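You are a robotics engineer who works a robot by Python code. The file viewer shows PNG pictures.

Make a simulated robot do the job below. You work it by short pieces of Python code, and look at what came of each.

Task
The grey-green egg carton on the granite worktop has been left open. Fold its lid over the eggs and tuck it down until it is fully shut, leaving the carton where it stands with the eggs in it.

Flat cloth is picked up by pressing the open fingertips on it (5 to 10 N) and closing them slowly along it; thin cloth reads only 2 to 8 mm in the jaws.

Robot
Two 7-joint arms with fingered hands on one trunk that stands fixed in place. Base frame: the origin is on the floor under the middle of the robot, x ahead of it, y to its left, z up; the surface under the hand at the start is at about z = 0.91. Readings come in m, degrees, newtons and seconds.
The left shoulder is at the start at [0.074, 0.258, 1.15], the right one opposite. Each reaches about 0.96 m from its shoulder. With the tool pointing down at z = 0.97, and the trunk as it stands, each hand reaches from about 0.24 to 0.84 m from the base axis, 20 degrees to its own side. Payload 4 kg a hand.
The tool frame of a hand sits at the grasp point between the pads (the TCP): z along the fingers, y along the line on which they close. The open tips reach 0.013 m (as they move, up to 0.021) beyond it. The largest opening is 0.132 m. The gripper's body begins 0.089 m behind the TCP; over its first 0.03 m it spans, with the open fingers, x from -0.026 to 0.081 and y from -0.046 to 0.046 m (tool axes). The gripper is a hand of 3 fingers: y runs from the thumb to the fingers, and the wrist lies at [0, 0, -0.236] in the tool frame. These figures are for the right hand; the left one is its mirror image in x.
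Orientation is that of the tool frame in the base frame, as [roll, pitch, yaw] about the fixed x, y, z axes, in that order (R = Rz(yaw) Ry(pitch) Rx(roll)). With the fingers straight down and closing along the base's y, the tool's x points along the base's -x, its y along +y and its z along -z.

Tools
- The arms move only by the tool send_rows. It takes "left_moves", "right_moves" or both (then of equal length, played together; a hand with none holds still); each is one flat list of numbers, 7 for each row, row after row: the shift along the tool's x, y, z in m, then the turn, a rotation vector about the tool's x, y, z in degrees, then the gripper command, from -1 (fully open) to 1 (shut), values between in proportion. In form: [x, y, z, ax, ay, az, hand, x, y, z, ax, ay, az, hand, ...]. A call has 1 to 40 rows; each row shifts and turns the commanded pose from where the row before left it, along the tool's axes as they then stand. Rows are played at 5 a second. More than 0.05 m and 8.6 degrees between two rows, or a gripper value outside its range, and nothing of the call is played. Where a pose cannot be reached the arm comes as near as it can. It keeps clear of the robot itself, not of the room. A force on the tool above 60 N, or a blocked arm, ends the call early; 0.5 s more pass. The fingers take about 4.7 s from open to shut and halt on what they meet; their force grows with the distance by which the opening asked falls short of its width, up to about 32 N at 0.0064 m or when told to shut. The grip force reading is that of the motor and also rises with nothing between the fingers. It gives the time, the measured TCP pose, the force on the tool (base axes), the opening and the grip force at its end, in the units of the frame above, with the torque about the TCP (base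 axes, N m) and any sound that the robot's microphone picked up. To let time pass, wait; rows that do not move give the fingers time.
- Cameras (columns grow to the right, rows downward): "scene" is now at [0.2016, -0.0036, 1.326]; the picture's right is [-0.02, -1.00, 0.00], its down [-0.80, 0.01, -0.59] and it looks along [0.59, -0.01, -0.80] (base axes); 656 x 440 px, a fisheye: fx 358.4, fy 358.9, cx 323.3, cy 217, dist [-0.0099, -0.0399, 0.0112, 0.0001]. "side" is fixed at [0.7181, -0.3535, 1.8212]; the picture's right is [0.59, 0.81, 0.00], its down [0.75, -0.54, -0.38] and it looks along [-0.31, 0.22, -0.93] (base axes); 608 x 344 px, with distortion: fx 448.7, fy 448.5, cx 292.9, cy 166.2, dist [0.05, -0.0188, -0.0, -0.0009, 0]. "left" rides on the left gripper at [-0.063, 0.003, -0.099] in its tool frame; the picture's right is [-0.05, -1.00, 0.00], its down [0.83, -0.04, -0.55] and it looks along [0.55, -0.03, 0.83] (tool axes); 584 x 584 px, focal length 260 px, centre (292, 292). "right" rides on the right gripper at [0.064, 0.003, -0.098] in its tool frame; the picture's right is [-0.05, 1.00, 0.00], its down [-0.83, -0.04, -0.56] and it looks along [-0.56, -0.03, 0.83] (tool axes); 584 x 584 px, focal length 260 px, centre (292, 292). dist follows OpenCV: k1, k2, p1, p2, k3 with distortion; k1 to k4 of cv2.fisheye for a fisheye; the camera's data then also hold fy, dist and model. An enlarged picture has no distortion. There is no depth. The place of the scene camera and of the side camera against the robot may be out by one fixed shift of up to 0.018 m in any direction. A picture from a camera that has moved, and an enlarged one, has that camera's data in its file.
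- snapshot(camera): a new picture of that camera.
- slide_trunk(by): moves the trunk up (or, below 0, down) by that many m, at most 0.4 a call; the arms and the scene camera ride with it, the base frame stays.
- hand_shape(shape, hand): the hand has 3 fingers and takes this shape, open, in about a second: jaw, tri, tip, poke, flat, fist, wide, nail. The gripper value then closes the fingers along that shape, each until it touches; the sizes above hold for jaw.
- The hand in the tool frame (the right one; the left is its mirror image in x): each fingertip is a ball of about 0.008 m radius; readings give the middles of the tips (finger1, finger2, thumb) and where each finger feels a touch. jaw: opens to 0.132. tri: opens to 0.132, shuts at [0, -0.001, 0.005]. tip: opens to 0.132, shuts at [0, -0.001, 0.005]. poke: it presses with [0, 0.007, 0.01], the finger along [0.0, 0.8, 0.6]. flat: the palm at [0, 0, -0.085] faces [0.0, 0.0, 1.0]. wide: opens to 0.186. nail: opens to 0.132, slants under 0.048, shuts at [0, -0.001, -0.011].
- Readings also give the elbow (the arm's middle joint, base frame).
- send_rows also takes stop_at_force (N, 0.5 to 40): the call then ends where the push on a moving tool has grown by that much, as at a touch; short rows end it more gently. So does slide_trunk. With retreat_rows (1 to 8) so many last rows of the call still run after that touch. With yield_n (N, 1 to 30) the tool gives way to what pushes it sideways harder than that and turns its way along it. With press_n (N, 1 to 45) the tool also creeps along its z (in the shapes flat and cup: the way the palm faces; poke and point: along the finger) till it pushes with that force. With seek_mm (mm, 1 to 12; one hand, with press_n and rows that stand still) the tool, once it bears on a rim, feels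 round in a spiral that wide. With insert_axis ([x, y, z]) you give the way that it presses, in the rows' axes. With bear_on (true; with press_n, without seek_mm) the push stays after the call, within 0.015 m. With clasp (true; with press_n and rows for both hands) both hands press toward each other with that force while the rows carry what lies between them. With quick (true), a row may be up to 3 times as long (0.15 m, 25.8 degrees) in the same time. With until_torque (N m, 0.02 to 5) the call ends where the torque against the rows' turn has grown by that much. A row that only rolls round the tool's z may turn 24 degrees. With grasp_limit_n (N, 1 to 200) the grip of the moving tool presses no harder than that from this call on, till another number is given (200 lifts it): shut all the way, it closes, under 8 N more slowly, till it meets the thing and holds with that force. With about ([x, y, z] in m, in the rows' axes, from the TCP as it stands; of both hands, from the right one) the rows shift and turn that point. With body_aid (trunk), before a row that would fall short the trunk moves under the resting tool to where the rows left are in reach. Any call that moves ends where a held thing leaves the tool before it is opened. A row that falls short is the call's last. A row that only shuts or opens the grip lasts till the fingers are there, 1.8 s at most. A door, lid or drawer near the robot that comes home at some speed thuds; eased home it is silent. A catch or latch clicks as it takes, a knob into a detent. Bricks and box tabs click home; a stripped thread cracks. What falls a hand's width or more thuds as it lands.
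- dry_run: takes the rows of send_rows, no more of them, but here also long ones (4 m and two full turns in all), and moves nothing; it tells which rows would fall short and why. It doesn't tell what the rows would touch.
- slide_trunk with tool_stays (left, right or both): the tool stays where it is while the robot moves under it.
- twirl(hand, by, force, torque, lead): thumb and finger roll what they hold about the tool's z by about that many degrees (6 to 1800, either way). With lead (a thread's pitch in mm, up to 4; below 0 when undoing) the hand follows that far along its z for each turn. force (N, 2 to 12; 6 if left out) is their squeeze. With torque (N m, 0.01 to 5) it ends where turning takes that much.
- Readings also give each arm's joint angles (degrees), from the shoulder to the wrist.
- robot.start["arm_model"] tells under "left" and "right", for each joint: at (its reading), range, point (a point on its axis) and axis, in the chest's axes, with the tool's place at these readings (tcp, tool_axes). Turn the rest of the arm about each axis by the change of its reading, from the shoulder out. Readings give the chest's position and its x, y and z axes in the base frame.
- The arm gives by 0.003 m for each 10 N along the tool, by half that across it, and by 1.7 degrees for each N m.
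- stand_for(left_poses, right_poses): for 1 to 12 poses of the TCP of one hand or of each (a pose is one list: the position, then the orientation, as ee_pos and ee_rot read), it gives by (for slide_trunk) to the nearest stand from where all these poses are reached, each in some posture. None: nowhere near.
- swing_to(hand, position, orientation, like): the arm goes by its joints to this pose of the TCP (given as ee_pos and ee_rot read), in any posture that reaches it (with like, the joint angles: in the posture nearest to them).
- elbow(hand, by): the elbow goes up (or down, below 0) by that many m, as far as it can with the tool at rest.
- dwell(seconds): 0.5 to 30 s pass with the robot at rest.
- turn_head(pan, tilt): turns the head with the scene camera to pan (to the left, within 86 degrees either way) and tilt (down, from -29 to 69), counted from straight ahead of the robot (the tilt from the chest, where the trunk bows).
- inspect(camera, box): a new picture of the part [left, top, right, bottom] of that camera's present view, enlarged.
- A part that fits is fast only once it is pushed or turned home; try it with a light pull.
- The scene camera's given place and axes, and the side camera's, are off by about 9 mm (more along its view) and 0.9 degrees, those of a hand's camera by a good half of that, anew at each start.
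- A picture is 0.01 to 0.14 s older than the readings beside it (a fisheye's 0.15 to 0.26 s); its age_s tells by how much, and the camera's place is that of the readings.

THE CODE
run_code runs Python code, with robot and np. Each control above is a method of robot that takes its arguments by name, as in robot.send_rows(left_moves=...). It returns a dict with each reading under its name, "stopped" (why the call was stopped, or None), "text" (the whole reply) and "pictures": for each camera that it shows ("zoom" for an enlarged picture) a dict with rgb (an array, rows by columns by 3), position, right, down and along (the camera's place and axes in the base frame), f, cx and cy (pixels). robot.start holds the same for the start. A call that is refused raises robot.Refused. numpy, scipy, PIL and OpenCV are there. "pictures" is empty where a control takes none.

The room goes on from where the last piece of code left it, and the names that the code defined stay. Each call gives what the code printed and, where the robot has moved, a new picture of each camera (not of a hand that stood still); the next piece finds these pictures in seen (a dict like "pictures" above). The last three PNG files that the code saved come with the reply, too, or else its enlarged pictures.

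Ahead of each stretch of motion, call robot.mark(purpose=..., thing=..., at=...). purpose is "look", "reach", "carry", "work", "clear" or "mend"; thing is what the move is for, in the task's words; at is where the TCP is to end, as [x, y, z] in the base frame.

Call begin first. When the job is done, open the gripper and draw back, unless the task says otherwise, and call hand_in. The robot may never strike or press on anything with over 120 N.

Request:
begin()

```text
The code runs in /workdir/runs/start0.
t: 0.0
left_ee_pos: [0.4793, 0.1052, 1.2565]
left_ee_rot: [-179.9, -0.2, -179.8]
left_wrist_force: [-0.5, -0.2, 0.0]
left_moment: [0.03, 0.01, -0.01]
left_gripper_width: 0.1318
left_finger_force: 0.1
left_shape: jaw
left_fingertips: [[-0.0118, 0.0734, 0.005], [0.0125, 0.0739, 0.0046], [-0.0005, -0.0753, 0.0038]]
left_joint angles: [133.7, 32.3, -74.1, 99.5, 126.0, -115.2, 169.6]
left_elbow: [0.324, 0.4157, 1.3196]
right_ee_pos: [0.5178, -0.4612, 1.2004]
right_ee_rot: [179.9, -0.1, 180.0]
right_wrist_force: [0.4, -0.1, -0.1]
right_moment: [0.0, -0.04, -0.02]
right_gripper_width: 0.1318
right_finger_force: 0.1
right_shape: jaw
right_fingertips: [[0.0124, 0.0736, 0.005], [-0.0118, 0.0745, 0.0049], [-0.0002, -0.0746, 0.0045]]
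right_joint angles: [2.3, 135.8, 8.1, 79.3, -44.9, 94.4, 88.3]
right_elbow: [0.1446, -0.4939, 1.3877]
trunk travel left (down, up): [-0.187, 0.274]
chest position: [0.0387, -0.0011, 1.158]
chest axes: [[0.9807, 0.0002, -0.1956], [0.0, 1.0, 0.0011], [0.1956, -0.0011, 0.9807]]
head pan, tilt: [-1.2, 42.3]
at 0 s; pictures: scene, right, left, side
```

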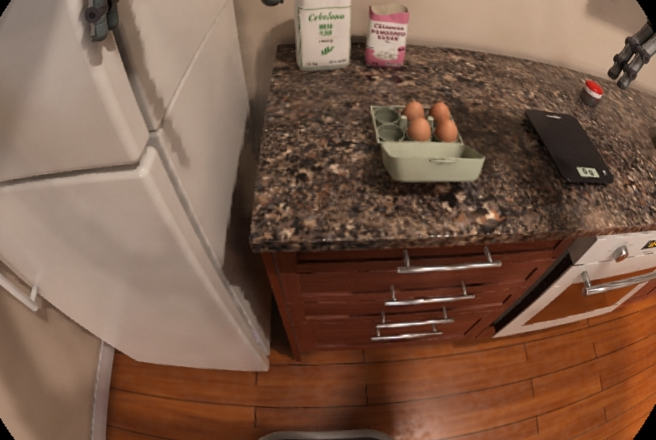

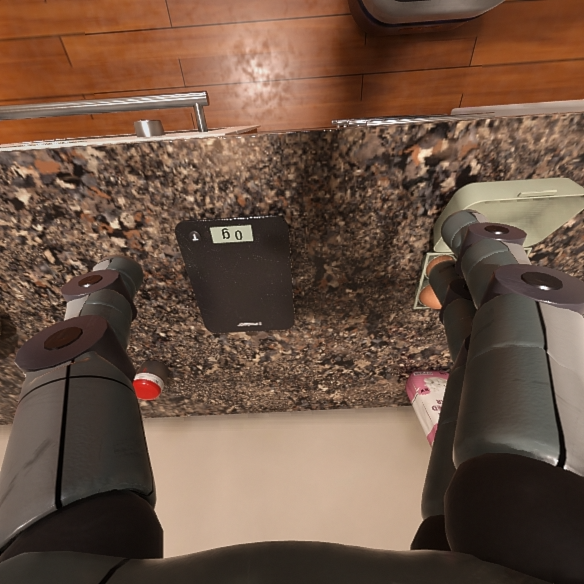

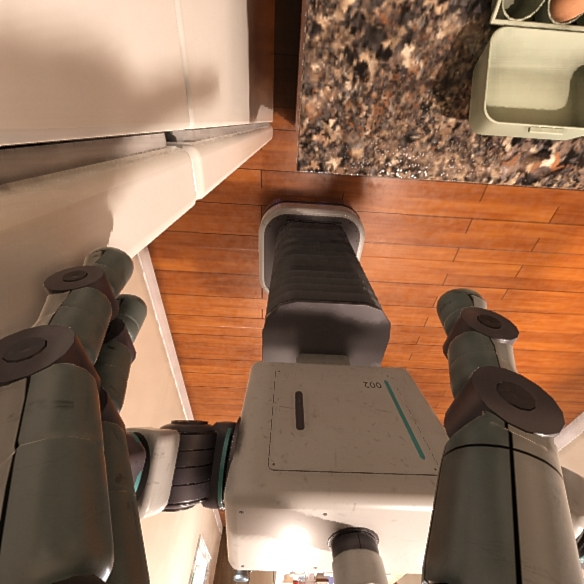

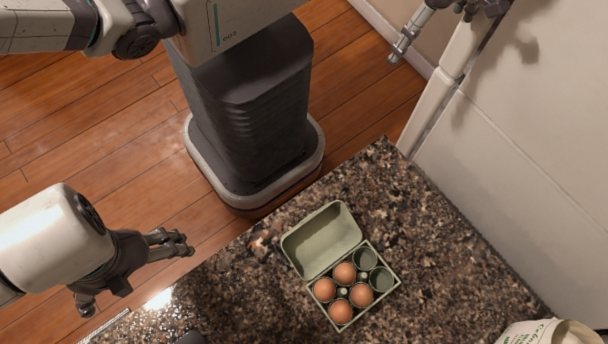

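```python
from PIL import Image
import pickle
print(robot.start.keys())
Z={}
for n,cam,box in [('sc','scene',[350,80,510,200]),('si','side',[260,185,420,340]),('le','left',[440,0,584,160])]:
    r=robot.inspect(camera=cam,box=box)
    p=r['pictures']['zoom']; Z[n]=p
    print({k:v for k,v in p.items() if k!='rgb'}, p['rgb'].shape)
    Image.fromarray(p['rgb']).save(n+'.png')
print(robot.start['arm_model'])
```

```text
dict_keys(['stopped', 'text', 't', 'left_ee_pos', 'left_ee_rot', 'left_wrist_force', 'left_moment', 'left_gripper_width', 'left_finger_force', 'left_shape', 'left_fingertips', 'left_joint angles', 'left_elbow', 'right_ee_pos', 'right_ee_rot', 'right_wrist_force', 'right_moment', 'right_gripper_width', 'right_finger_force', 'right_shape', 'right_fingertips', 'right_joint angles', 'right_elbow', 'trunk travel left (down, up)', 'chest position', 'chest axes', 'head pan, tilt', 'pictures', 'arm_model'])
{'position': array([ 0.2016, -0.0036,  1.326 ]), 'right': array([-0.0197, -0.9998,  0.0028]), 'down': array([-0.8043,  0.0142, -0.5941]), 'along': array([ 0.594 , -0.014 , -0.8044]), 'f': 1210.5, 'cx': -90.5, 'cy': 629.9, 'age_s': 0.219} (656, 656, 3)
{'position': array([ 0.7181, -0.3535,  1.8212]), 'right': array([0.5857, 0.8106, 0.    ]), 'down': array([ 0.7499, -0.5419, -0.3794]), 'along': array([-0.3075,  0.2222, -0.9252]), 'f': 1007.8, 'cx': 198.5, 'cy': -42.2, 'age_s': 0.032} (346, 608, 3)
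{'position': array([0.5425, 0.1088, 1.3568]), 'right': array([ 0.0529, -0.9986, -0.0013]), 'down': array([-0.8302, -0.0447,  0.5557]), 'along': array([-0.555 , -0.0283, -0.8314]), 'f': 947.2, 'cx': -481.8, 'cy': 1065.8, 'age_s': 0.024} (584, 584, 3)
{'left': {'at': [133.7, 32.27, -74.08, 99.47, 125.95, -115.15, 169.6], 'range': [[-66.0, 170.0], [-23.0, 147.0], [-147.0, 147.0], [2.0, 144.0], [-164.0, 164.0], [-115.0, 115.0], [-172.0, 172.0]], 'point': [[0.0353, 0.1859, 0.0001], [0.0353, 0.2594, 0.0], [0.0974, 0.3139, 0.0597], [0.2479, 0.4153, 0.2165], [0.2769, 0.3218, 0.2913], [0.359, 0.1084, 0.4181], [0.37, 0.1083, 0.3642]], 'axis': [[-0.0002, -1.0, 0.0011], [-0.6937, 0.0009, 0.7202], [-0.6091, -0.5344, -0.586], [0.7726, -0.2328, -0.5907], [-0.0767, 0.8894, -0.4507], [-0.9638, -0.1818, -0.1949], [-0.1985, 0.0016, 0.9801]], 'slides': [False, False, False, False, False, False, False], 'tcp': [0.406, 0.108, 0.1865], 'tool_axes': [[-0.9801, -0.0014, -0.1985], [-0.001, 1.0, -0.0018], [0.1985, -0.0016, -0.9801]]}, 'right': {'at': [2.34, 135.76, 8.13, 79.3, -44.95, 94.41, 88.28], 'range': [[-66.0, 170.0], [-23.0, 147.0], [-147.0, 147.0], [2.0, 144.0], [-164.0, 164.0], [-115.0, 115.0], [-172.0, 172.0]], 'point': [[0.0352, -0.1834, 0.0005], [0.0352, -0.2569, 0.0005], [0.0319, -0.3279, 0.0735], [0.0553, -0.4904, 0.2483], [0.1631, -0.5162, 0.3023], [0.4085, -0.4586, 0.3718], [0.4194, -0.4587, 0.3179]], 'axis': [[-0.0002, -1.0, 0.0011], [-0.999, 0.0002, -0.0448], [-0.0322, -0.6969, 0.7164], [-0.1721, 0.7099, 0.6829], [0.9614, -0.0299, 0.2734], [0.0298, 0.9995, 0.0048], [0.1986, -0.0012, -0.9801]], 'slides': [False, False, False, False, False, False, False], 'tcp': [0.4554, -0.4589, 0.1402], 'tool_axes': [[-0.9801, 0.0002, -0.1986], [0.0004, 1.0, -0.0012], [0.1986, -0.0012, -0.9801]]}}
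at 0 s; pictures: sc.png, si.png, le.png
```

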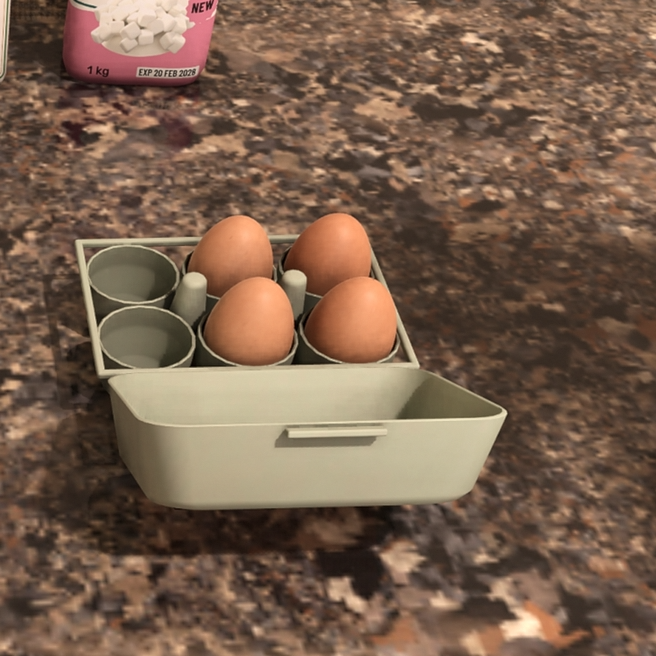

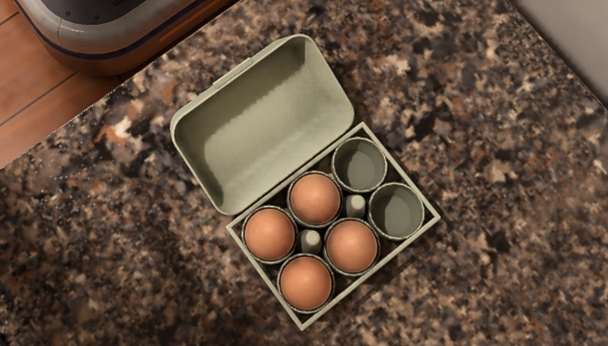

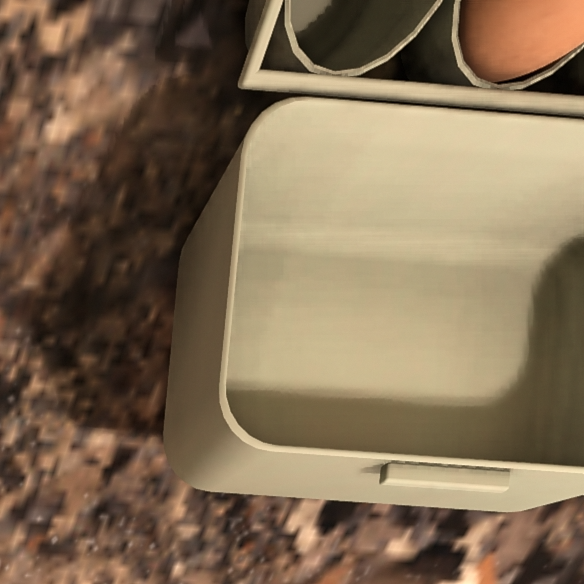

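```python
for n,cam,box in [('ri','right',[400,150,584,334]),('si2','side',[270,190,410,270]),('si3','side',[270,255,410,335])]:
    r=robot.inspect(camera=cam,box=box)
    p=r['pictures']['zoom']; Z[n]=p
    print({k:v for k,v in p.items() if k!='rgb'}, p['rgb'].shape)
    im=Image.fromarray(p['rgb']); im.resize((im.width*2,im.height*2),Image.LANCZOS).save(n+'.png')
for k,p in robot.start['pictures'].items(): print(k,{k:v for k,v in p.items() if k!='rgb'})
```

```text
{'position': array([ 0.4537, -0.4577,  1.2983]), 'right': array([ 5.200e-02,  9.986e-01, -1.000e-04]), 'down': array([ 0.8321, -0.0433,  0.5528]), 'along': array([ 0.5521, -0.0288, -0.8333]), 'f': 823.6, 'cx': -342.8, 'cy': 450.7, 'age_s': 0.032} (584, 584, 3)
{'position': array([ 0.7181, -0.3535,  1.8212]), 'right': array([0.5857, 0.8106, 0.    ]), 'down': array([ 0.7499, -0.5419, -0.3794]), 'along': array([-0.3075,  0.2222, -0.9252]), 'f': 1944.6, 'cx': 100.3, 'cy': -103.1, 'age_s': 0.032} (346, 608, 3)
{'position': array([ 0.7181, -0.3535,  1.8212]), 'right': array([0.5857, 0.8106, 0.    ]), 'down': array([ 0.7499, -0.5419, -0.3794]), 'along': array([-0.3075,  0.2222, -0.9252]), 'f': 1954.7, 'cx': 99.8, 'cy': -385.2, 'age_s': 0.032} (346, 608, 3)
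scene {'position': array([ 0.2016, -0.0036,  1.326 ]), 'right': array([-0.0197, -0.9998,  0.0028]), 'down': array([-0.8043,  0.0142, -0.5941]), 'along': array([ 0.594 , -0.014 , -0.8044]), 'f': 358.4, 'cx': 323.3, 'cy': 217.0, 'fy': 358.9, 'dist': array([-0.0099, -0.0399,  0.0112,  0.0001]), 'model': 'fisheye', 'age_s': 0.219}
right {'position': array([ 0.4537, -0.4577,  1.2983]), 'right': array([ 5.200e-02,  9.986e-01, -1.000e-04]), 'down': array([ 0.8321, -0.0433,  0.5528]), 'along': array([ 0.5521, -0.0288, -0.8333]), 'f': 259.5, 'cx': 292.0, 'cy': 292.0, 'age_s': 0.032}
left {'position': array([0.5425, 0.1088, 1.3568]), 'right': array([ 0.0529, -0.9986, -0.0013]), 'down': array([-0.8302, -0.0447,  0.5557]), 'along': array([-0.555 , -0.0283, -0.8314]), 'f': 259.5, 'cx': 292.0, 'cy': 292.0, 'age_s': 0.024}
side {'position': array([ 0.7181, -0.3535,  1.8212]), 'right': array([0.5857, 0.8106, 0.    ]), 'down': array([ 0.7499, -0.5419, -0.3794]), 'along': array([-0.3075,  0.2222, -0.9252]), 'f': 448.7, 'cx': 292.9, 'cy': 166.2, 'fy': 448.5, 'dist': array([ 0.05  , -0.0188, -0.    , -0.0009,  0.    ]), 'model': 'radial', 'age_s': 0.032}
at 0 s; pictures: ri.png, si2.png, si3.png
```

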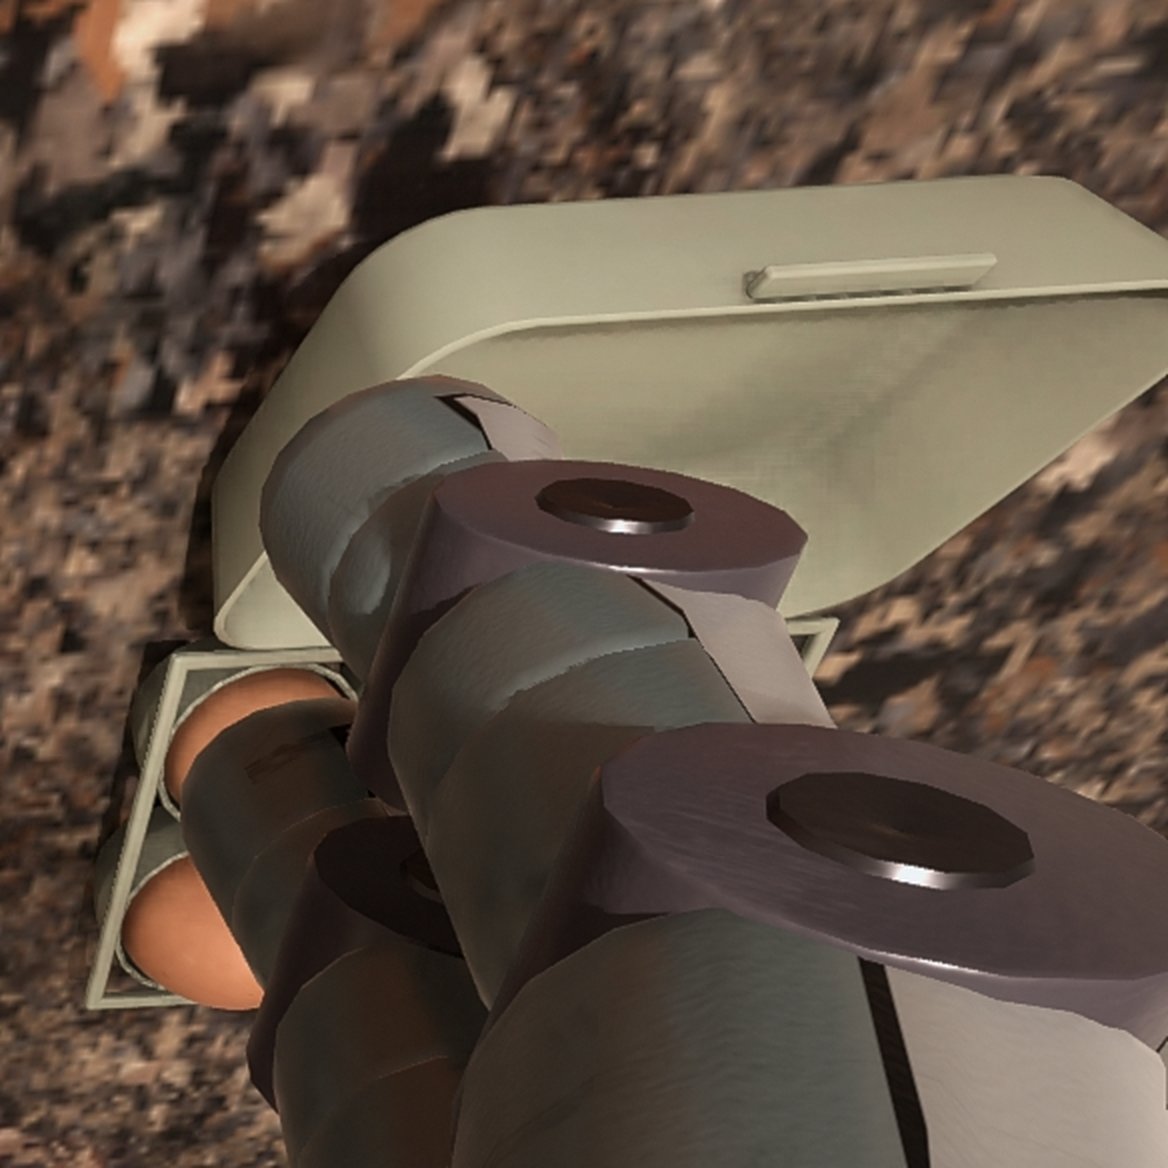

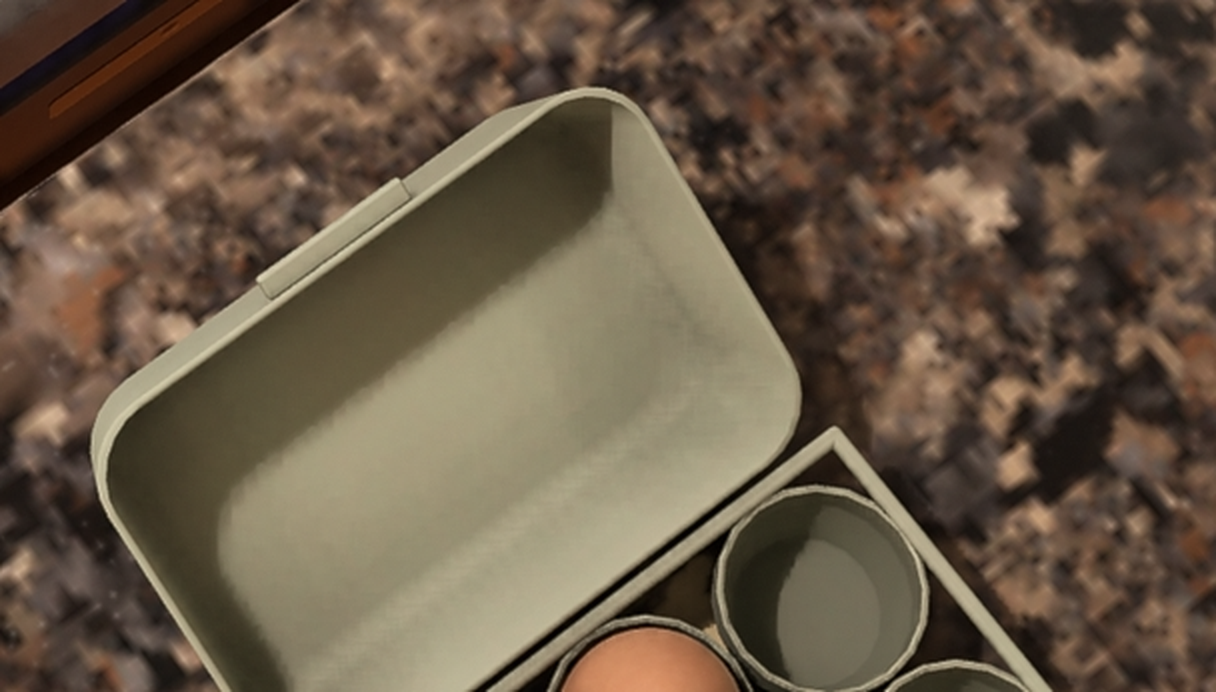

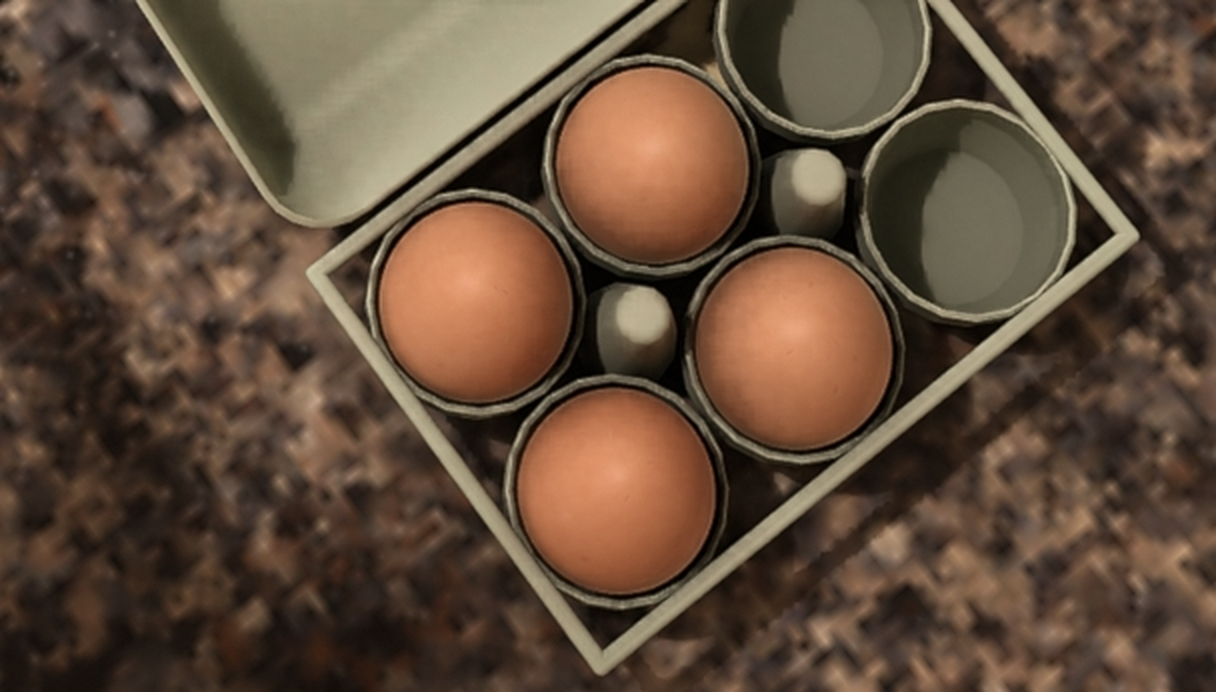

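```python
def ray(p,u,v):
    d=p['right']*(u-p['cx'])/p['f']+p['down']*(v-p['cy'])/p['f']+p['along']
    return np.array(p['position']),d/np.linalg.norm(d)
def tri(obs):
    A=np.zeros((3,3));b=np.zeros(3);rs=[]
    for n,u,v in obs:
        o,d=ray(Z[n],u,v);M=np.eye(3)-np.outer(d,d);A+=M;b+=M@o;rs.append((o,M))
    x=np.linalg.solve(A,b)
    return x,[round(float(np.linalg.norm(M@(x-o))),4) for o,M in rs]
def proj(p,X):
    d=np.array(X)-p['position'];z=d@p['along']
    return np.array([p['cx']+p['f']*(d@p['right'])/z,p['cy']+p['f']*(d@p['down'])/z])
def onz(n,u,v,z):
    o,d=ray(Z[n],u,v);return o+d*(z-o[2])/d[2]
pts={
'nearL':[('sc',98,376),('le',239,88),('si2',835/2,426/2),('ri',838/2,618/2)],
'nearR':[('sc',420,367),('si3',306/2,271/2),('ri',171/2,655/2)],
'farL':[('sc',75,240),('si3',1139/2,236/2)],
'farR':[('si3',601/2,675/2),('ri',86/2,1007/2)],
'tabL':[('sc',288,432),('le',385,468),('si2',400/2,178/2),('ri',996/2,256/2)],
'tabR':[('sc',387,429),('le',510,476),('si2',257/2,278/2),('ri',768/2,268/2)],
}
for k,o in pts.items():
    print(k,*tri(o))
    h=[x for x in o if x[0] in('le','ri')]
    if len(h)==2: print('   hands',*tri(h))
    h=[x for x in o if x[0] not in('le','ri')]
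    if len(h)==2: print('   fixed',*tri(h))
```

```text
nearL [ 0.63782439 -0.10863509  0.93669896] [0.0059, 0.0074, 0.006, 0.0065]
   hands [ 0.63714336 -0.10886986  0.94034656] [0.0066, 0.0066]
   fixed [ 0.63893978 -0.10833856  0.93188206] [0.0054, 0.0054]
nearR [ 0.63849941 -0.2614847   0.93416507] [0.0053, 0.0056, 0.0042]
   fixed [ 0.64126031 -0.26292094  0.93372526] [0.0049, 0.0049]
farL [ 0.74278936 -0.10752717  0.93342549] [0.0053, 0.0053]
   fixed [ 0.74278936 -0.10752717  0.93342549] [0.0053, 0.0053]
farR [ 0.74108905 -0.26306963  0.93628332] [0.0036, 0.0036]
tabL [ 0.54221895 -0.16673113  0.99231548] [0.0072, 0.0073, 0.0056, 0.0076]
   hands [ 0.54100371 -0.16801383  0.99626482] [0.0069, 0.0069]
   fixed [ 0.54428283 -0.16630521  0.98638292] [0.0055, 0.0055]
tabR [ 0.54235587 -0.20628685  0.99330481] [0.0079, 0.0078, 0.0054, 0.0078]
   hands [ 0.54082855 -0.20804567  0.99761765] [0.0071, 0.0071]
   fixed [ 0.54460364 -0.20584403  0.98707084] [0.0056, 0.0056]
at 0 s; pictures: none, as the robot has not moved
```

```python
from scipy.optimize import least_squares
from scipy.spatial.transform import Rotation as Rot
import cv2
camof={'sc':0,'si':1,'si2':1,'si3':1,'le':2,'ri':3}
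def corr(p,c):
    q=dict(p);R=Rot.from_rotvec(c[3:]).as_matrix()
    q['position']=p['position']+c[:3]
    for k in('right','down','along'): q[k]=R@p[k]
    return q
def model(m):
    x,y,z,yaw,W,D,tx,tz,tw=m
    R=Rot.from_euler('z',yaw).as_matrix();o=np.array([x,y,z])
    P={'nearL':[0,W/2,0],'nearR':[0,-W/2,0],'farL':[D,W/2,0],'farR':[D,-W/2,0],'tabL':[tx,tw/2,tz],'tabR':[tx,-tw/2,tz]}
    return {k:o+R@np.array(v) for k,v in P.items()}
def res(v):
    m=v[:9];C=v[9:].reshape(4,6);P=model(m);r=[]
    for k,o in pts.items():
        for n,u,w in o: r+=list((proj(corr(Z[n],C[camof[n]]),P[k])-[u,w])/1.5)
    for i,(sp,sr) in enumerate([(.008,.52),(.008,.52),(.003,.3),(.003,.3)]):
        r+=list(C[i,:3]/sp)+list(C[i,3:]/np.radians(sr))
    return r
s=least_squares(res,np.r_[.638,-.185,.936,0,.154,.104,-.096,.056,.04,np.zeros(24)])
M=s.x[:9];C=s.x[9:].reshape(4,6);print(M.round(4),s.cost);print(C.round(4))
cov=np.linalg.inv(s.jac.T@s.jac);print(np.sqrt(np.diag(cov))[:9].round(4))
def rrect(s0,s1,w,r):
    out=[]
    for cx,cy,a0 in[(s1-r,w-r,0),(s0+r,w-r,90),(s0+r,-w+r,180),(s1-r,-w+r,270)]:
        for a in np.radians(np.linspace(a0,a0+90,6)): out.append((cx+r*np.cos(a),cy+r*np.sin(a)))
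    return out
def lidpt(th,s_,y,h):
    t=np.radians(th);R=Rot.from_euler('z',M[3]).as_matrix()
    return M[:3]+R@np.array([s_*np.cos(t)-h*np.sin(t),y,s_*np.sin(t)+h*np.cos(t)])
def overlay(p,th,H=0.04,ins=0.006,sc=2):
    im=cv2.resize(np.ascontiguousarray(p['rgb']),None,fx=sc,fy=sc,interpolation=cv2.INTER_CUBIC)
    W,D=M[4],M[5]
    for L,col in[([lidpt(th,a,b,0) for a,b in rrect(0,D,W/2,.014)],(255,0,0)),([lidpt(th,a,b,H) for a,b in rrect(ins,D-ins,W/2-ins,.012)],(0,0,255)),([lidpt(0,a,b,0) for a,b in rrect(0,D,W/2,.0001)],(0,255,0))]:
        q=np.array([proj(p,X)*sc for X in L]).round().astype(np.int32);cv2.polylines(im,[q],True,col,1)
    return im
for n in('sc','le','ri'):
    Image.fromarray(overlay(corr(Z[n],C[camof[n]]),146)).save('o_'+n+'.png')
```

```text
[ 0.6364 -0.1844  0.9413  0.0068  0.154   0.1045 -0.0962  0.0554  0.0396] 12.271173536415889
[[-0.0034 -0.0088  0.0097  0.0095  0.0035  0.0017]
 [-0.0011  0.0011  0.0102  0.0045  0.0009 -0.0043]
 [-0.0046  0.0002 -0.0024  0.0045  0.002  -0.0074]
 [ 0.0052  0.0008 -0.0004  0.0039 -0.001  -0.0015]]
[0.0028 0.0024 0.0042 0.004  0.0012 0.001  0.0008 0.0009 0.0005]
at 0 s; pictures: o_sc.png, o_le.png, o_ri.png
```

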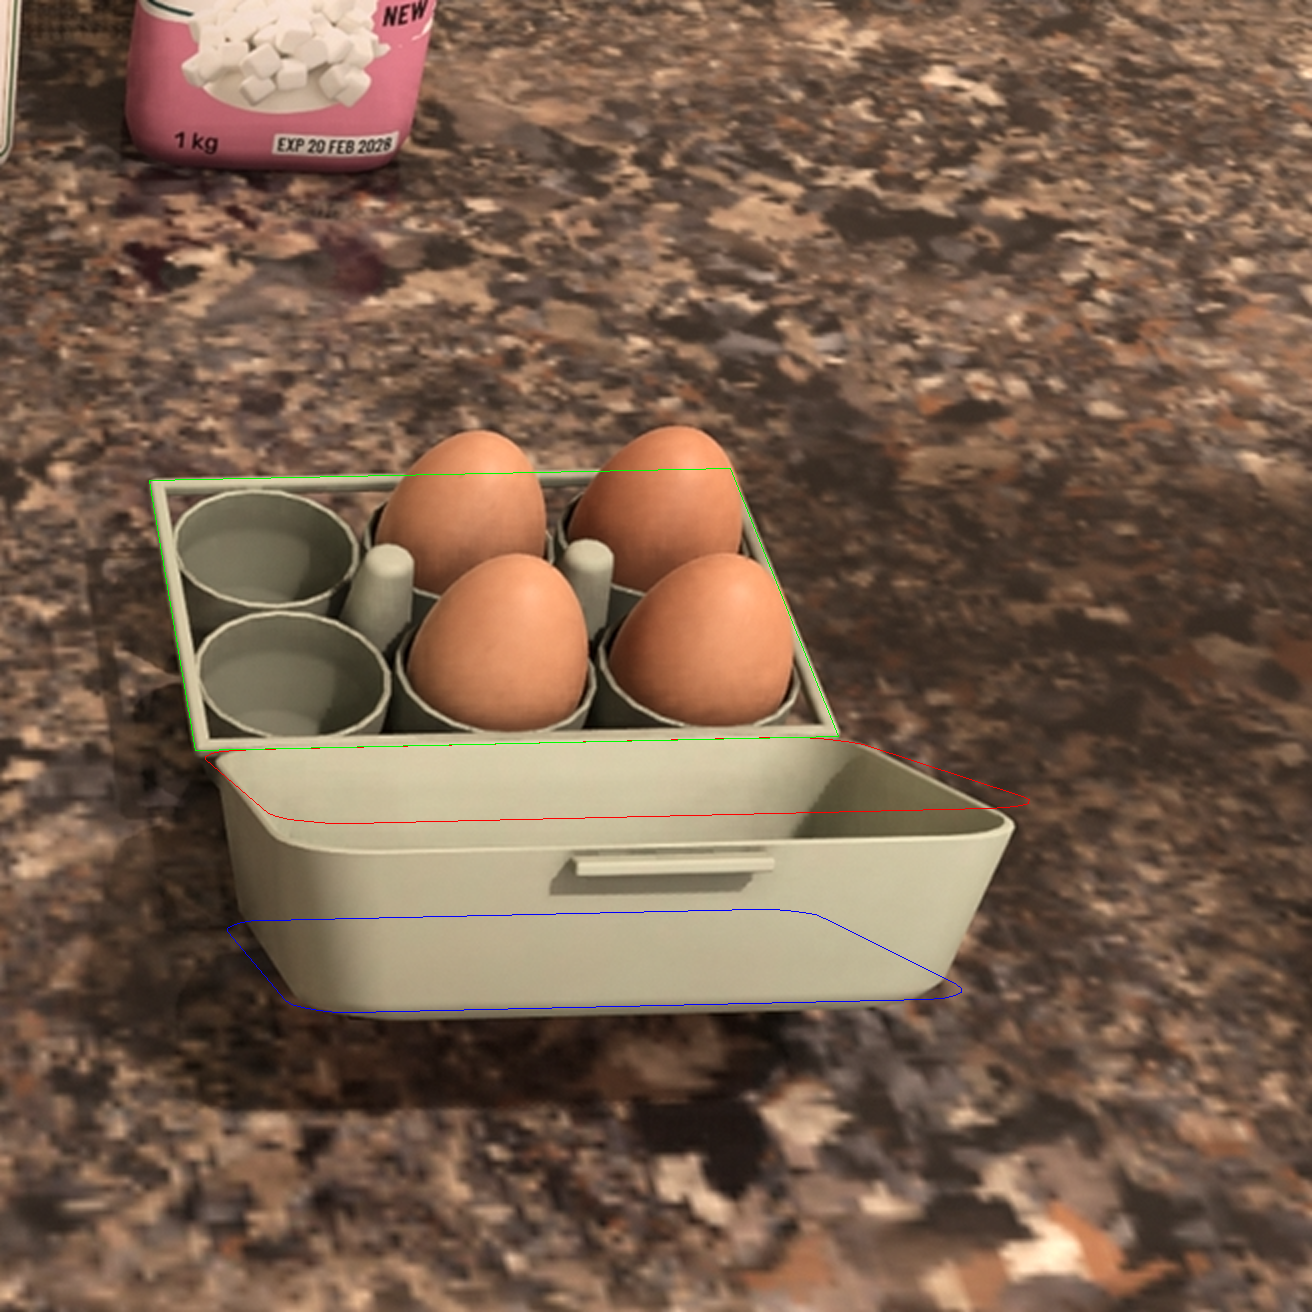

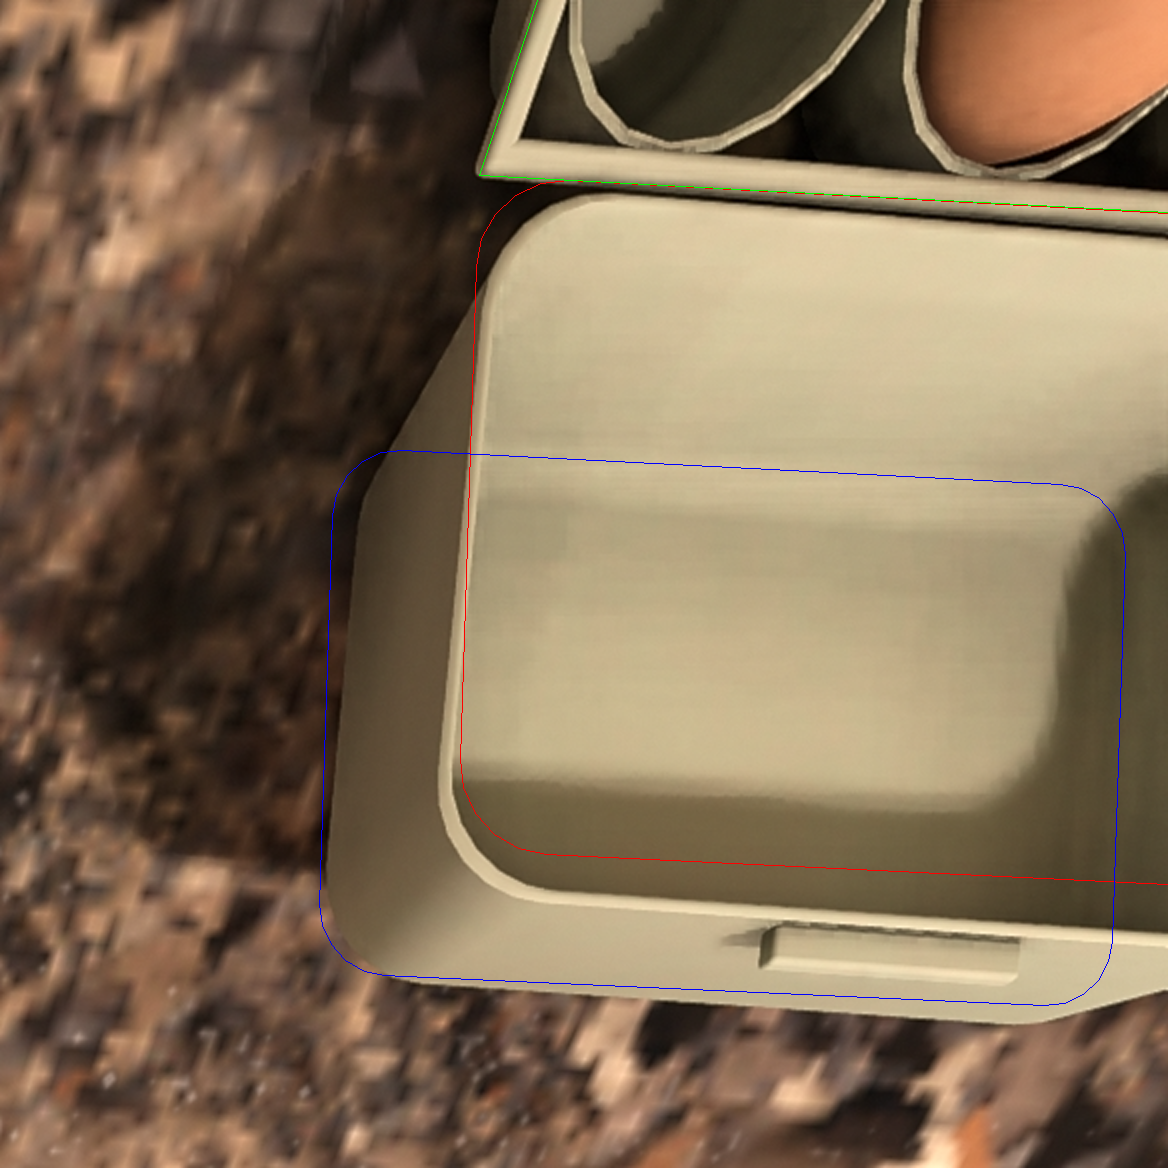

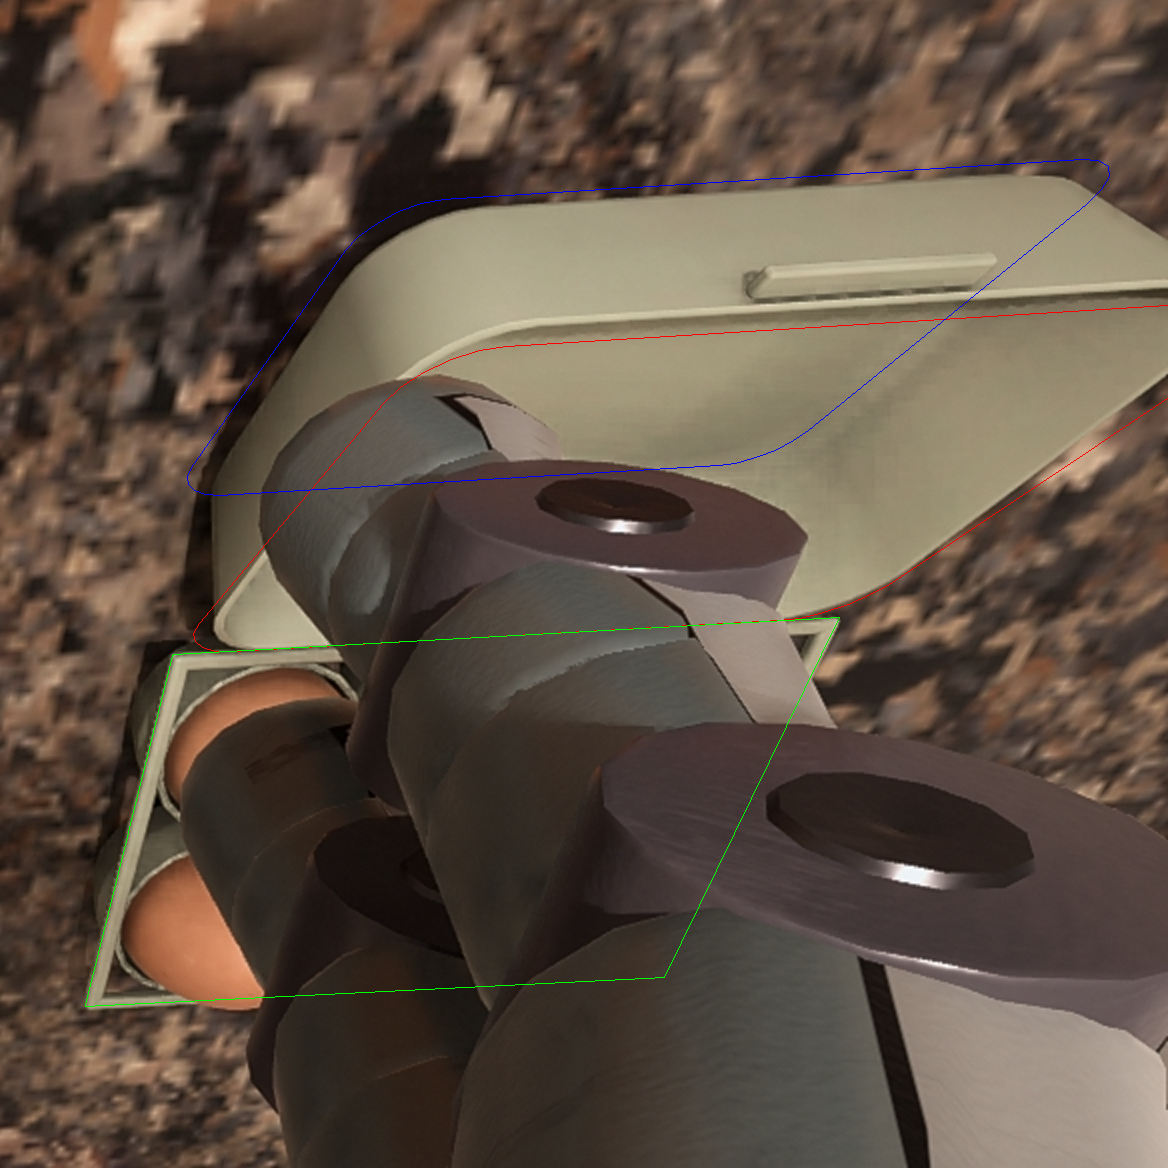

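```python
ZC={n:corr(Z[n],C[camof[n]]) for n in camof}
Z0=Z
def edge2d(obs):
    A=[];b=[]
    for n,u,v in obs:
        o,d=ray(ZC[n],u,v);nn=np.array([d[2],-d[0]]);nn/=np.linalg.norm(nn);A.append(nn);b.append(nn@o[[0,2]])
    x=np.linalg.lstsq(np.array(A),np.array(b),rcond=None)[0];return x,np.array(A)@x-b
print('rim free edge',edge2d([('sc',335,423),('le',440,459),('ri',430,150)]))
print('top free edge',edge2d([('sc',310,508),('le',360,502),('ri',385,96)]))
# worktop height by plane sweep between the left and side / right and side pictures
SP=robot.start['pictures']
def projfull(p,X):
    d=X-p['position'];x=d@p['right']/(d@p['along']);y=d@p['down']/(d@p['along'])
    if p.get('model')=='radial':
        k1,k2,p1,p2,k3=p['dist'];r2=x*x+y*y;f=1+k1*r2+k2*r2**2
        x,y=x*f+2*p1*x*y+p2*(r2+2*x*x),y*f+p1*(r2+2*y*y)+2*p2*x*y
    elif p.get('model')=='fisheye':
        r=np.hypot(x,y);t=np.arctan(r);k=p['dist'];td=t*(1+k[0]*t**2+k[1]*t**4+k[2]*t**6+k[3]*t**8);x,y=x*td/r,y*td/r
    return p['cx']+p['f']*x,p['cy']+p.get('fy',p['f'])*y
FC={k:corr(SP[k],C[i]) for i,k in enumerate(['scene','side','left','right'])}
def ortho(p,z,xr,yr):
    X,Y=np.meshgrid(np.arange(*xr,.001),np.arange(*yr,.001));u,v=projfull(p,np.stack([X,Y,X*0+z],-1))
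    g=cv2.remap(p['rgb'].astype(np.float32).mean(2),u.astype(np.float32),v.astype(np.float32),cv2.INTER_LINEAR);g=cv2.GaussianBlur(g,(0,0),1.5)-cv2.GaussianBlur(g,(0,0),10);return g/g.std()
for a,b,xr,yr in[('scene','side',(.48,.53),(-.3,0)),('left','side',(.49,.62),(-.08,.03)),('right','side',(.49,.62),(-.4,-.3)),('right','scene',(.49,.7),(-.42,-.32))]:
    zs=np.arange(.88,.94,.001);sc=[(ortho(FC[a],z,xr,yr)*ortho(FC[b],z,xr,yr)).mean() for z in zs];print(a,b,zs[np.argmax(sc)].round(3),max(sc))
for u,v in[(300,131),(560,115)]:
    o,d=ray(FC['right'],u,v);print(o+d*(.91-o[2])/d[2])
for u,v in[(300,171),(560,187)]:
    o,d=ray(FC['left'],u,v);print(o+d*(.91-o[2])/d[2])
```

```text
rim free edge (array([0.54462873, 0.99721199]), array([-0.00057891, -0.00107778,  0.001544  ]))
top free edge (array([0.53227501, 0.96163511]), array([-0.0009881 , -0.00198881,  0.00279591]))
scene side 0.911 0.7059093
left side 0.903 0.639343
right side 0.911 0.97046185
right scene 0.909 0.7495293
[ 0.47166085 -0.44585375  0.91      ]
[ 0.4720954  -0.12352528  0.91      ]
[0.46916886 0.09593384 0.91      ]
[ 0.46500979 -0.32434579  0.91      ]
at 0 s; pictures: none, as the robot has not moved
```

```python
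HX,HZ,H=0.635,0.941,0.037
Y=-0.200
def Rt(a):
    a=np.radians(a);return np.array([[-np.cos(a),0,-np.sin(a)],[0,1,0],[np.sin(a),0,-np.cos(a)]]).T
BALL=np.array([-0.012,0,0.005])
def pose_lid(th,s_,h,a):
    t=np.radians(th);b=np.array([HX+s_*np.cos(t)-h*np.sin(t),Y,HZ+s_*np.sin(t)+h*np.cos(t)]);R=Rt(a)
    return b-R@BALL,R
def rows_for(start,poses,g):
    p,R=start;out=[]
    for i,(q,S) in enumerate(poses):
        out+=list(R.T@(q-p))+list(Rot.from_matrix(R.T@S).as_rotvec(degrees=True))+[g[i] if hasattr(g,'__len__') else g];p,R=q,S
    return [float(x) for x in out]
def cur(r): return np.array(r['right_ee_pos']),Rot.from_euler('xyz',r['right_ee_rot'],degrees=True).as_matrix()
P0=cur(robot.start)
pre=np.array([0.508,Y,0.951])-Rt(50)@BALL
c1=np.array([0.50,-0.36,1.16]);c2=pre+np.array([-0.025,0,0.06])
N=24;app=[]
for i in range(1,N+1):
    u=i/N;u=u*u*(3-2*u)
    app.append(((1-u)**3*P0[0]+3*u*(1-u)**2*c1+3*u*u*(1-u)*c2+u**3*pre,Rt(50*u)))
print(pre)
print(robot.dry_run(right_moves=rows_for(P0,app,0.8))['text'])
arc=[pose_lid(th,.088,H+.008,50*np.sin(min(th,148)/148*np.pi/2)) for th in np.linspace(152,0,20)]
print(np.array([p for p,_ in arc]).round(3))
print(robot.dry_run(right_moves=rows_for(P0,app[1::2]+arc,0.8))['text'])
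```

```text
[ 0.49645633 -0.2         0.9450214 ]
right hand would fall short: row 23 (row 23: joint 1, 4, 7 at its end (1 is at the shoulder); short by 0.004 m and 1.0 degrees; another posture of the arm reaches the last pose; with body_aid the robot looks for a place from which the rows are in reach)
right fingertips at the last pose, as now bent (base frame): [[0.492, -0.126, 0.934], [0.507, -0.125, 0.952], [0.499, -0.275, 0.944]]
[[ 0.525 -0.2    0.937]
 [ 0.526 -0.2    0.95 ]
 [ 0.529 -0.2    0.964]
 [ 0.534 -0.2    0.977]
 [ 0.54  -0.2    0.989]
 [ 0.548 -0.2    1.   ]
 [ 0.558 -0.2    1.011]
 [ 0.569 -0.2    1.019]
 [ 0.581 -0.2    1.027]
 [ 0.593 -0.2    1.032]
 [ 0.607 -0.2    1.036]
 [ 0.62  -0.2    1.038]
 [ 0.634 -0.2    1.038]
 [ 0.647 -0.2    1.036]
 [ 0.66  -0.2    1.032]
 [ 0.673 -0.2    1.027]
 [ 0.684 -0.2    1.02 ]
 [ 0.695 -0.2    1.012]
 [ 0.704 -0.2    1.002]
 [ 0.711 -0.2    0.991]]
right hand would fall short: row 12, 31, 32 (row 12: joint 1, 4, 7 at its end (1 is at the shoulder); short by 0.004 m and 1.0 degrees; another posture of the arm reaches the last pose; with body_aid the robot looks for a place from which the rows are in reach)
right fingertips at the last pose, as now bent (base frame): [[0.698, -0.126, 0.988], [0.722, -0.126, 0.988], [0.71, -0.275, 0.989]]
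at 0 s; pictures: scene, side
```

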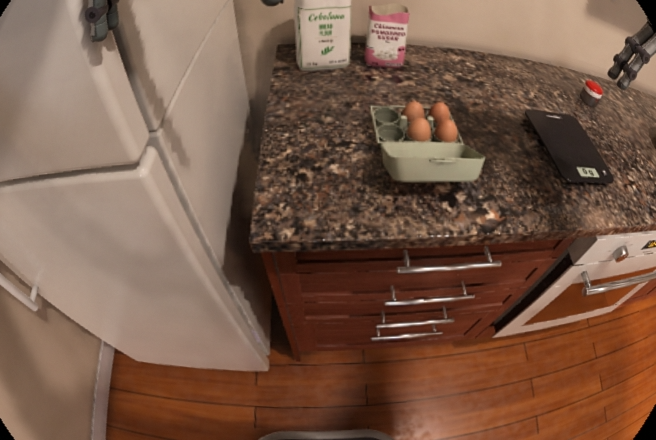

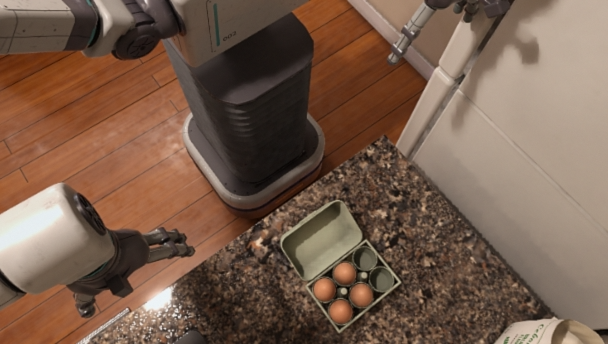

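```python
def Ry_(a,yaw=0,roll=0): return Rot.from_euler('z',yaw,degrees=True).as_matrix()@Rt(a)@Rot.from_euler('z',roll,degrees=True).as_matrix()
def plan(a0,yaw,a1,yaw1,roll=0,N=24,NA=20):
    R0=Ry_(a0,yaw,roll)
    pre=np.array([0.512,Y,0.951])-R0@BALL
    c1=np.array([0.515,-0.36,1.16]);c2=pre+np.array([-0.01,0,0.06]);app=[]
    rv=Rot.from_matrix(P0[1].T@R0).as_rotvec()
    for i in range(1,N+1):
        u=i/N;u=u*u*(3-2*u)
        app.append(((1-u)**3*P0[0]+3*u*(1-u)**2*c1+3*u*u*(1-u)*c2+u**3*pre,P0[1]@Rot.from_rotvec(rv*u).as_matrix()))
    arc=[]
    for th in np.linspace(152,0,NA):
        w=np.sin(min(th,148)/148*np.pi/2);R=Ry_(a1+(a0-a1)*w,yaw1+(yaw-yaw1)*w,roll*w);t=np.radians(th);s_=.088;h=H+.008
        arc.append((np.array([HX+s_*np.cos(t)-h*np.sin(t),Y,HZ+s_*np.sin(t)+h*np.cos(t)])-R@BALL,R))
    return app,arc
for args in[(50,0,0,0),(45,0,10,0),(50,15,10,15),(50,25,10,25),(50,-15,10,-15),(45,15,0,15),(45,30,0,30),(45,0,25,0)]:
    app,arc=plan(*args)
    print(args,robot.dry_run(right_moves=rows_for(P0,app[1::2]+arc,0.8))['text'].split('\n')[0])
```

```text
(50, 0, 0, 0) right hand would fall short: row 12, 31, 32 (row 12: joint 1, 4, 7 at its end (1 is at the shoulder); short by 0.004 m and 1.0 degrees; another posture of the arm reaches the last pose; with body_aid the robot looks for a place from which the rows are in reach)
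(45, 0, 10, 0) every row is in reach
(50, 15, 10, 15) every row is in reach
(50, 25, 10, 25) every row is in reach
(50, -15, 10, -15) right hand would fall short: row 9, 10, 11, 12, 13, 14, 15, 16, 17, 18, 19, 32 (row 9: joint 1, 7 at its end (1 is at the shoulder); short by 0.016 m and 3.0 degrees; another posture of the arm reaches the last pose; with body_aid the robot looks for a place from which the rows are in reach)
(45, 15, 0, 15) right hand would fall short: row 31, 32 (row 31: joint 1, 2 at its end (1 is at the shoulder); short by 0.006 m and 2.0 degrees; another posture of the arm reaches the last pose; with body_aid the robot looks for a place from which the rows are in reach)
(45, 30, 0, 30) right hand would fall short: row 31, 32 (row 31: joint 1, 2 at its end (1 is at the shoulder); short by 0.005 m and 1.0 degrees; another posture of the arm reaches the last pose; with body_aid the robot looks for a place from which the rows are in reach)
(45, 0, 25, 0) every row is in reach
at 0 s; pictures: scene, side
```

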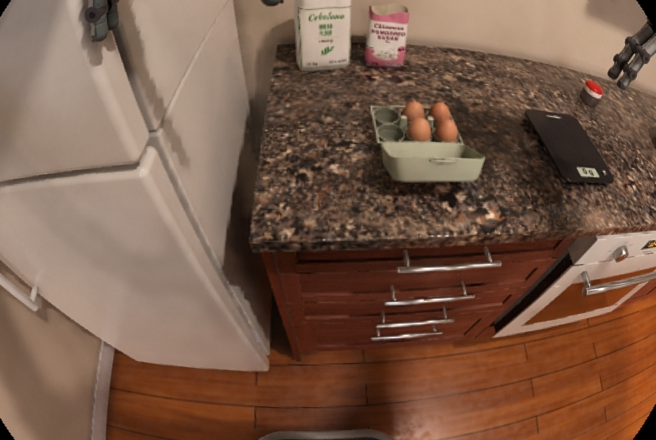

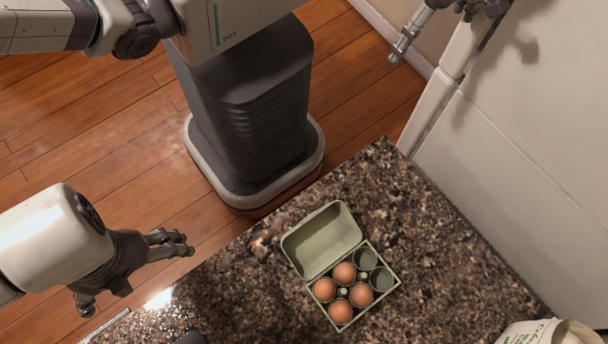

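```python
app,arc=plan(48,10,15,10)
t=robot.dry_run(right_moves=rows_for(P0,app[1::2]+arc,0.8))['text'];print(t)
b=np.array([p+R@BALL for p,R in app]);print(b[b[:,2]<1.04].round(3))
if t.startswith('every') and b[b[:,2]<1.04][:,0].max()<0.517:
    robot.mark(purpose='reach',thing='lid of the egg carton',at=[float(x) for x in app[-1][0]])
    r=robot.send_rows(right_moves=rows_for(P0,app,0.85));print(r['text'])
    CMD=app[-1]
```

```text
every row is in reach
right fingertips at the last pose, as now bent (base frame): [[0.686, -0.131, 0.982], [0.709, -0.127, 0.988], [0.723, -0.275, 0.986]]
[[ 0.512 -0.241  1.026]
 [ 0.511 -0.229  1.01 ]
 [ 0.511 -0.218  0.996]
 [ 0.51  -0.211  0.984]
 [ 0.51  -0.206  0.973]
 [ 0.511 -0.203  0.965]
 [ 0.511 -0.201  0.959]
 [ 0.512 -0.2    0.954]
 [ 0.512 -0.2    0.952]
 [ 0.512 -0.2    0.951]]
t: 5.9
left_ee_pos: [0.4795, 0.1056, 1.2562]
left_ee_rot: [-180.0, -0.2, -179.8]
left_wrist_force: [-0.4, 0.4, -0.2]
left_moment: [-0.01, -0.03, -0.01]
left_gripper_width: 0.1318
left_finger_force: 0.0
left_shape: jaw
left_fingertips: [[-0.0118, 0.0734, 0.005], [0.0125, 0.0739, 0.0046], [-0.0005, -0.0753, 0.0038]]
left_joint angles: [133.8, 32.2, -74.1, 99.3, 126.0, -115.3, 169.6]
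left_elbow: [0.3282, 0.4133, 1.3196]
right_ee_pos: [0.5, -0.202, 0.947]
right_ee_rot: [-179.7, 47.8, -170.1]
right_wrist_force: [1.1, -0.4, 0.0]
right_moment: [-0.01, 0.01, -0.04]
right_gripper_width: 0.0086
right_finger_force: 0.0
right_shape: jaw
right_fingertips: [[0.0119, 0.0128, 0.0049], [-0.0119, 0.0123, 0.0052], [-0.0003, -0.0137, 0.0038]]
right_joint angles: [-30.7, 116.8, 41.9, 141.8, -130.5, 55.6, 172.1]
right_elbow: [0.204, -0.5513, 1.2651]
right joints allow a turn about the tool's z of: [10.0, -360.0]
trunk travel left (down, up): [-0.187, 0.274]
chest position: [0.0399, -0.0005, 1.1556]
chest axes: [[0.9805, 0.0001, -0.1965], [0.0, 1.0, 0.0006], [0.1965, -0.0006, 0.9805]]
head pan, tilt: [-1.2, 42.3]
at 6 s; pictures: scene, right, side
```

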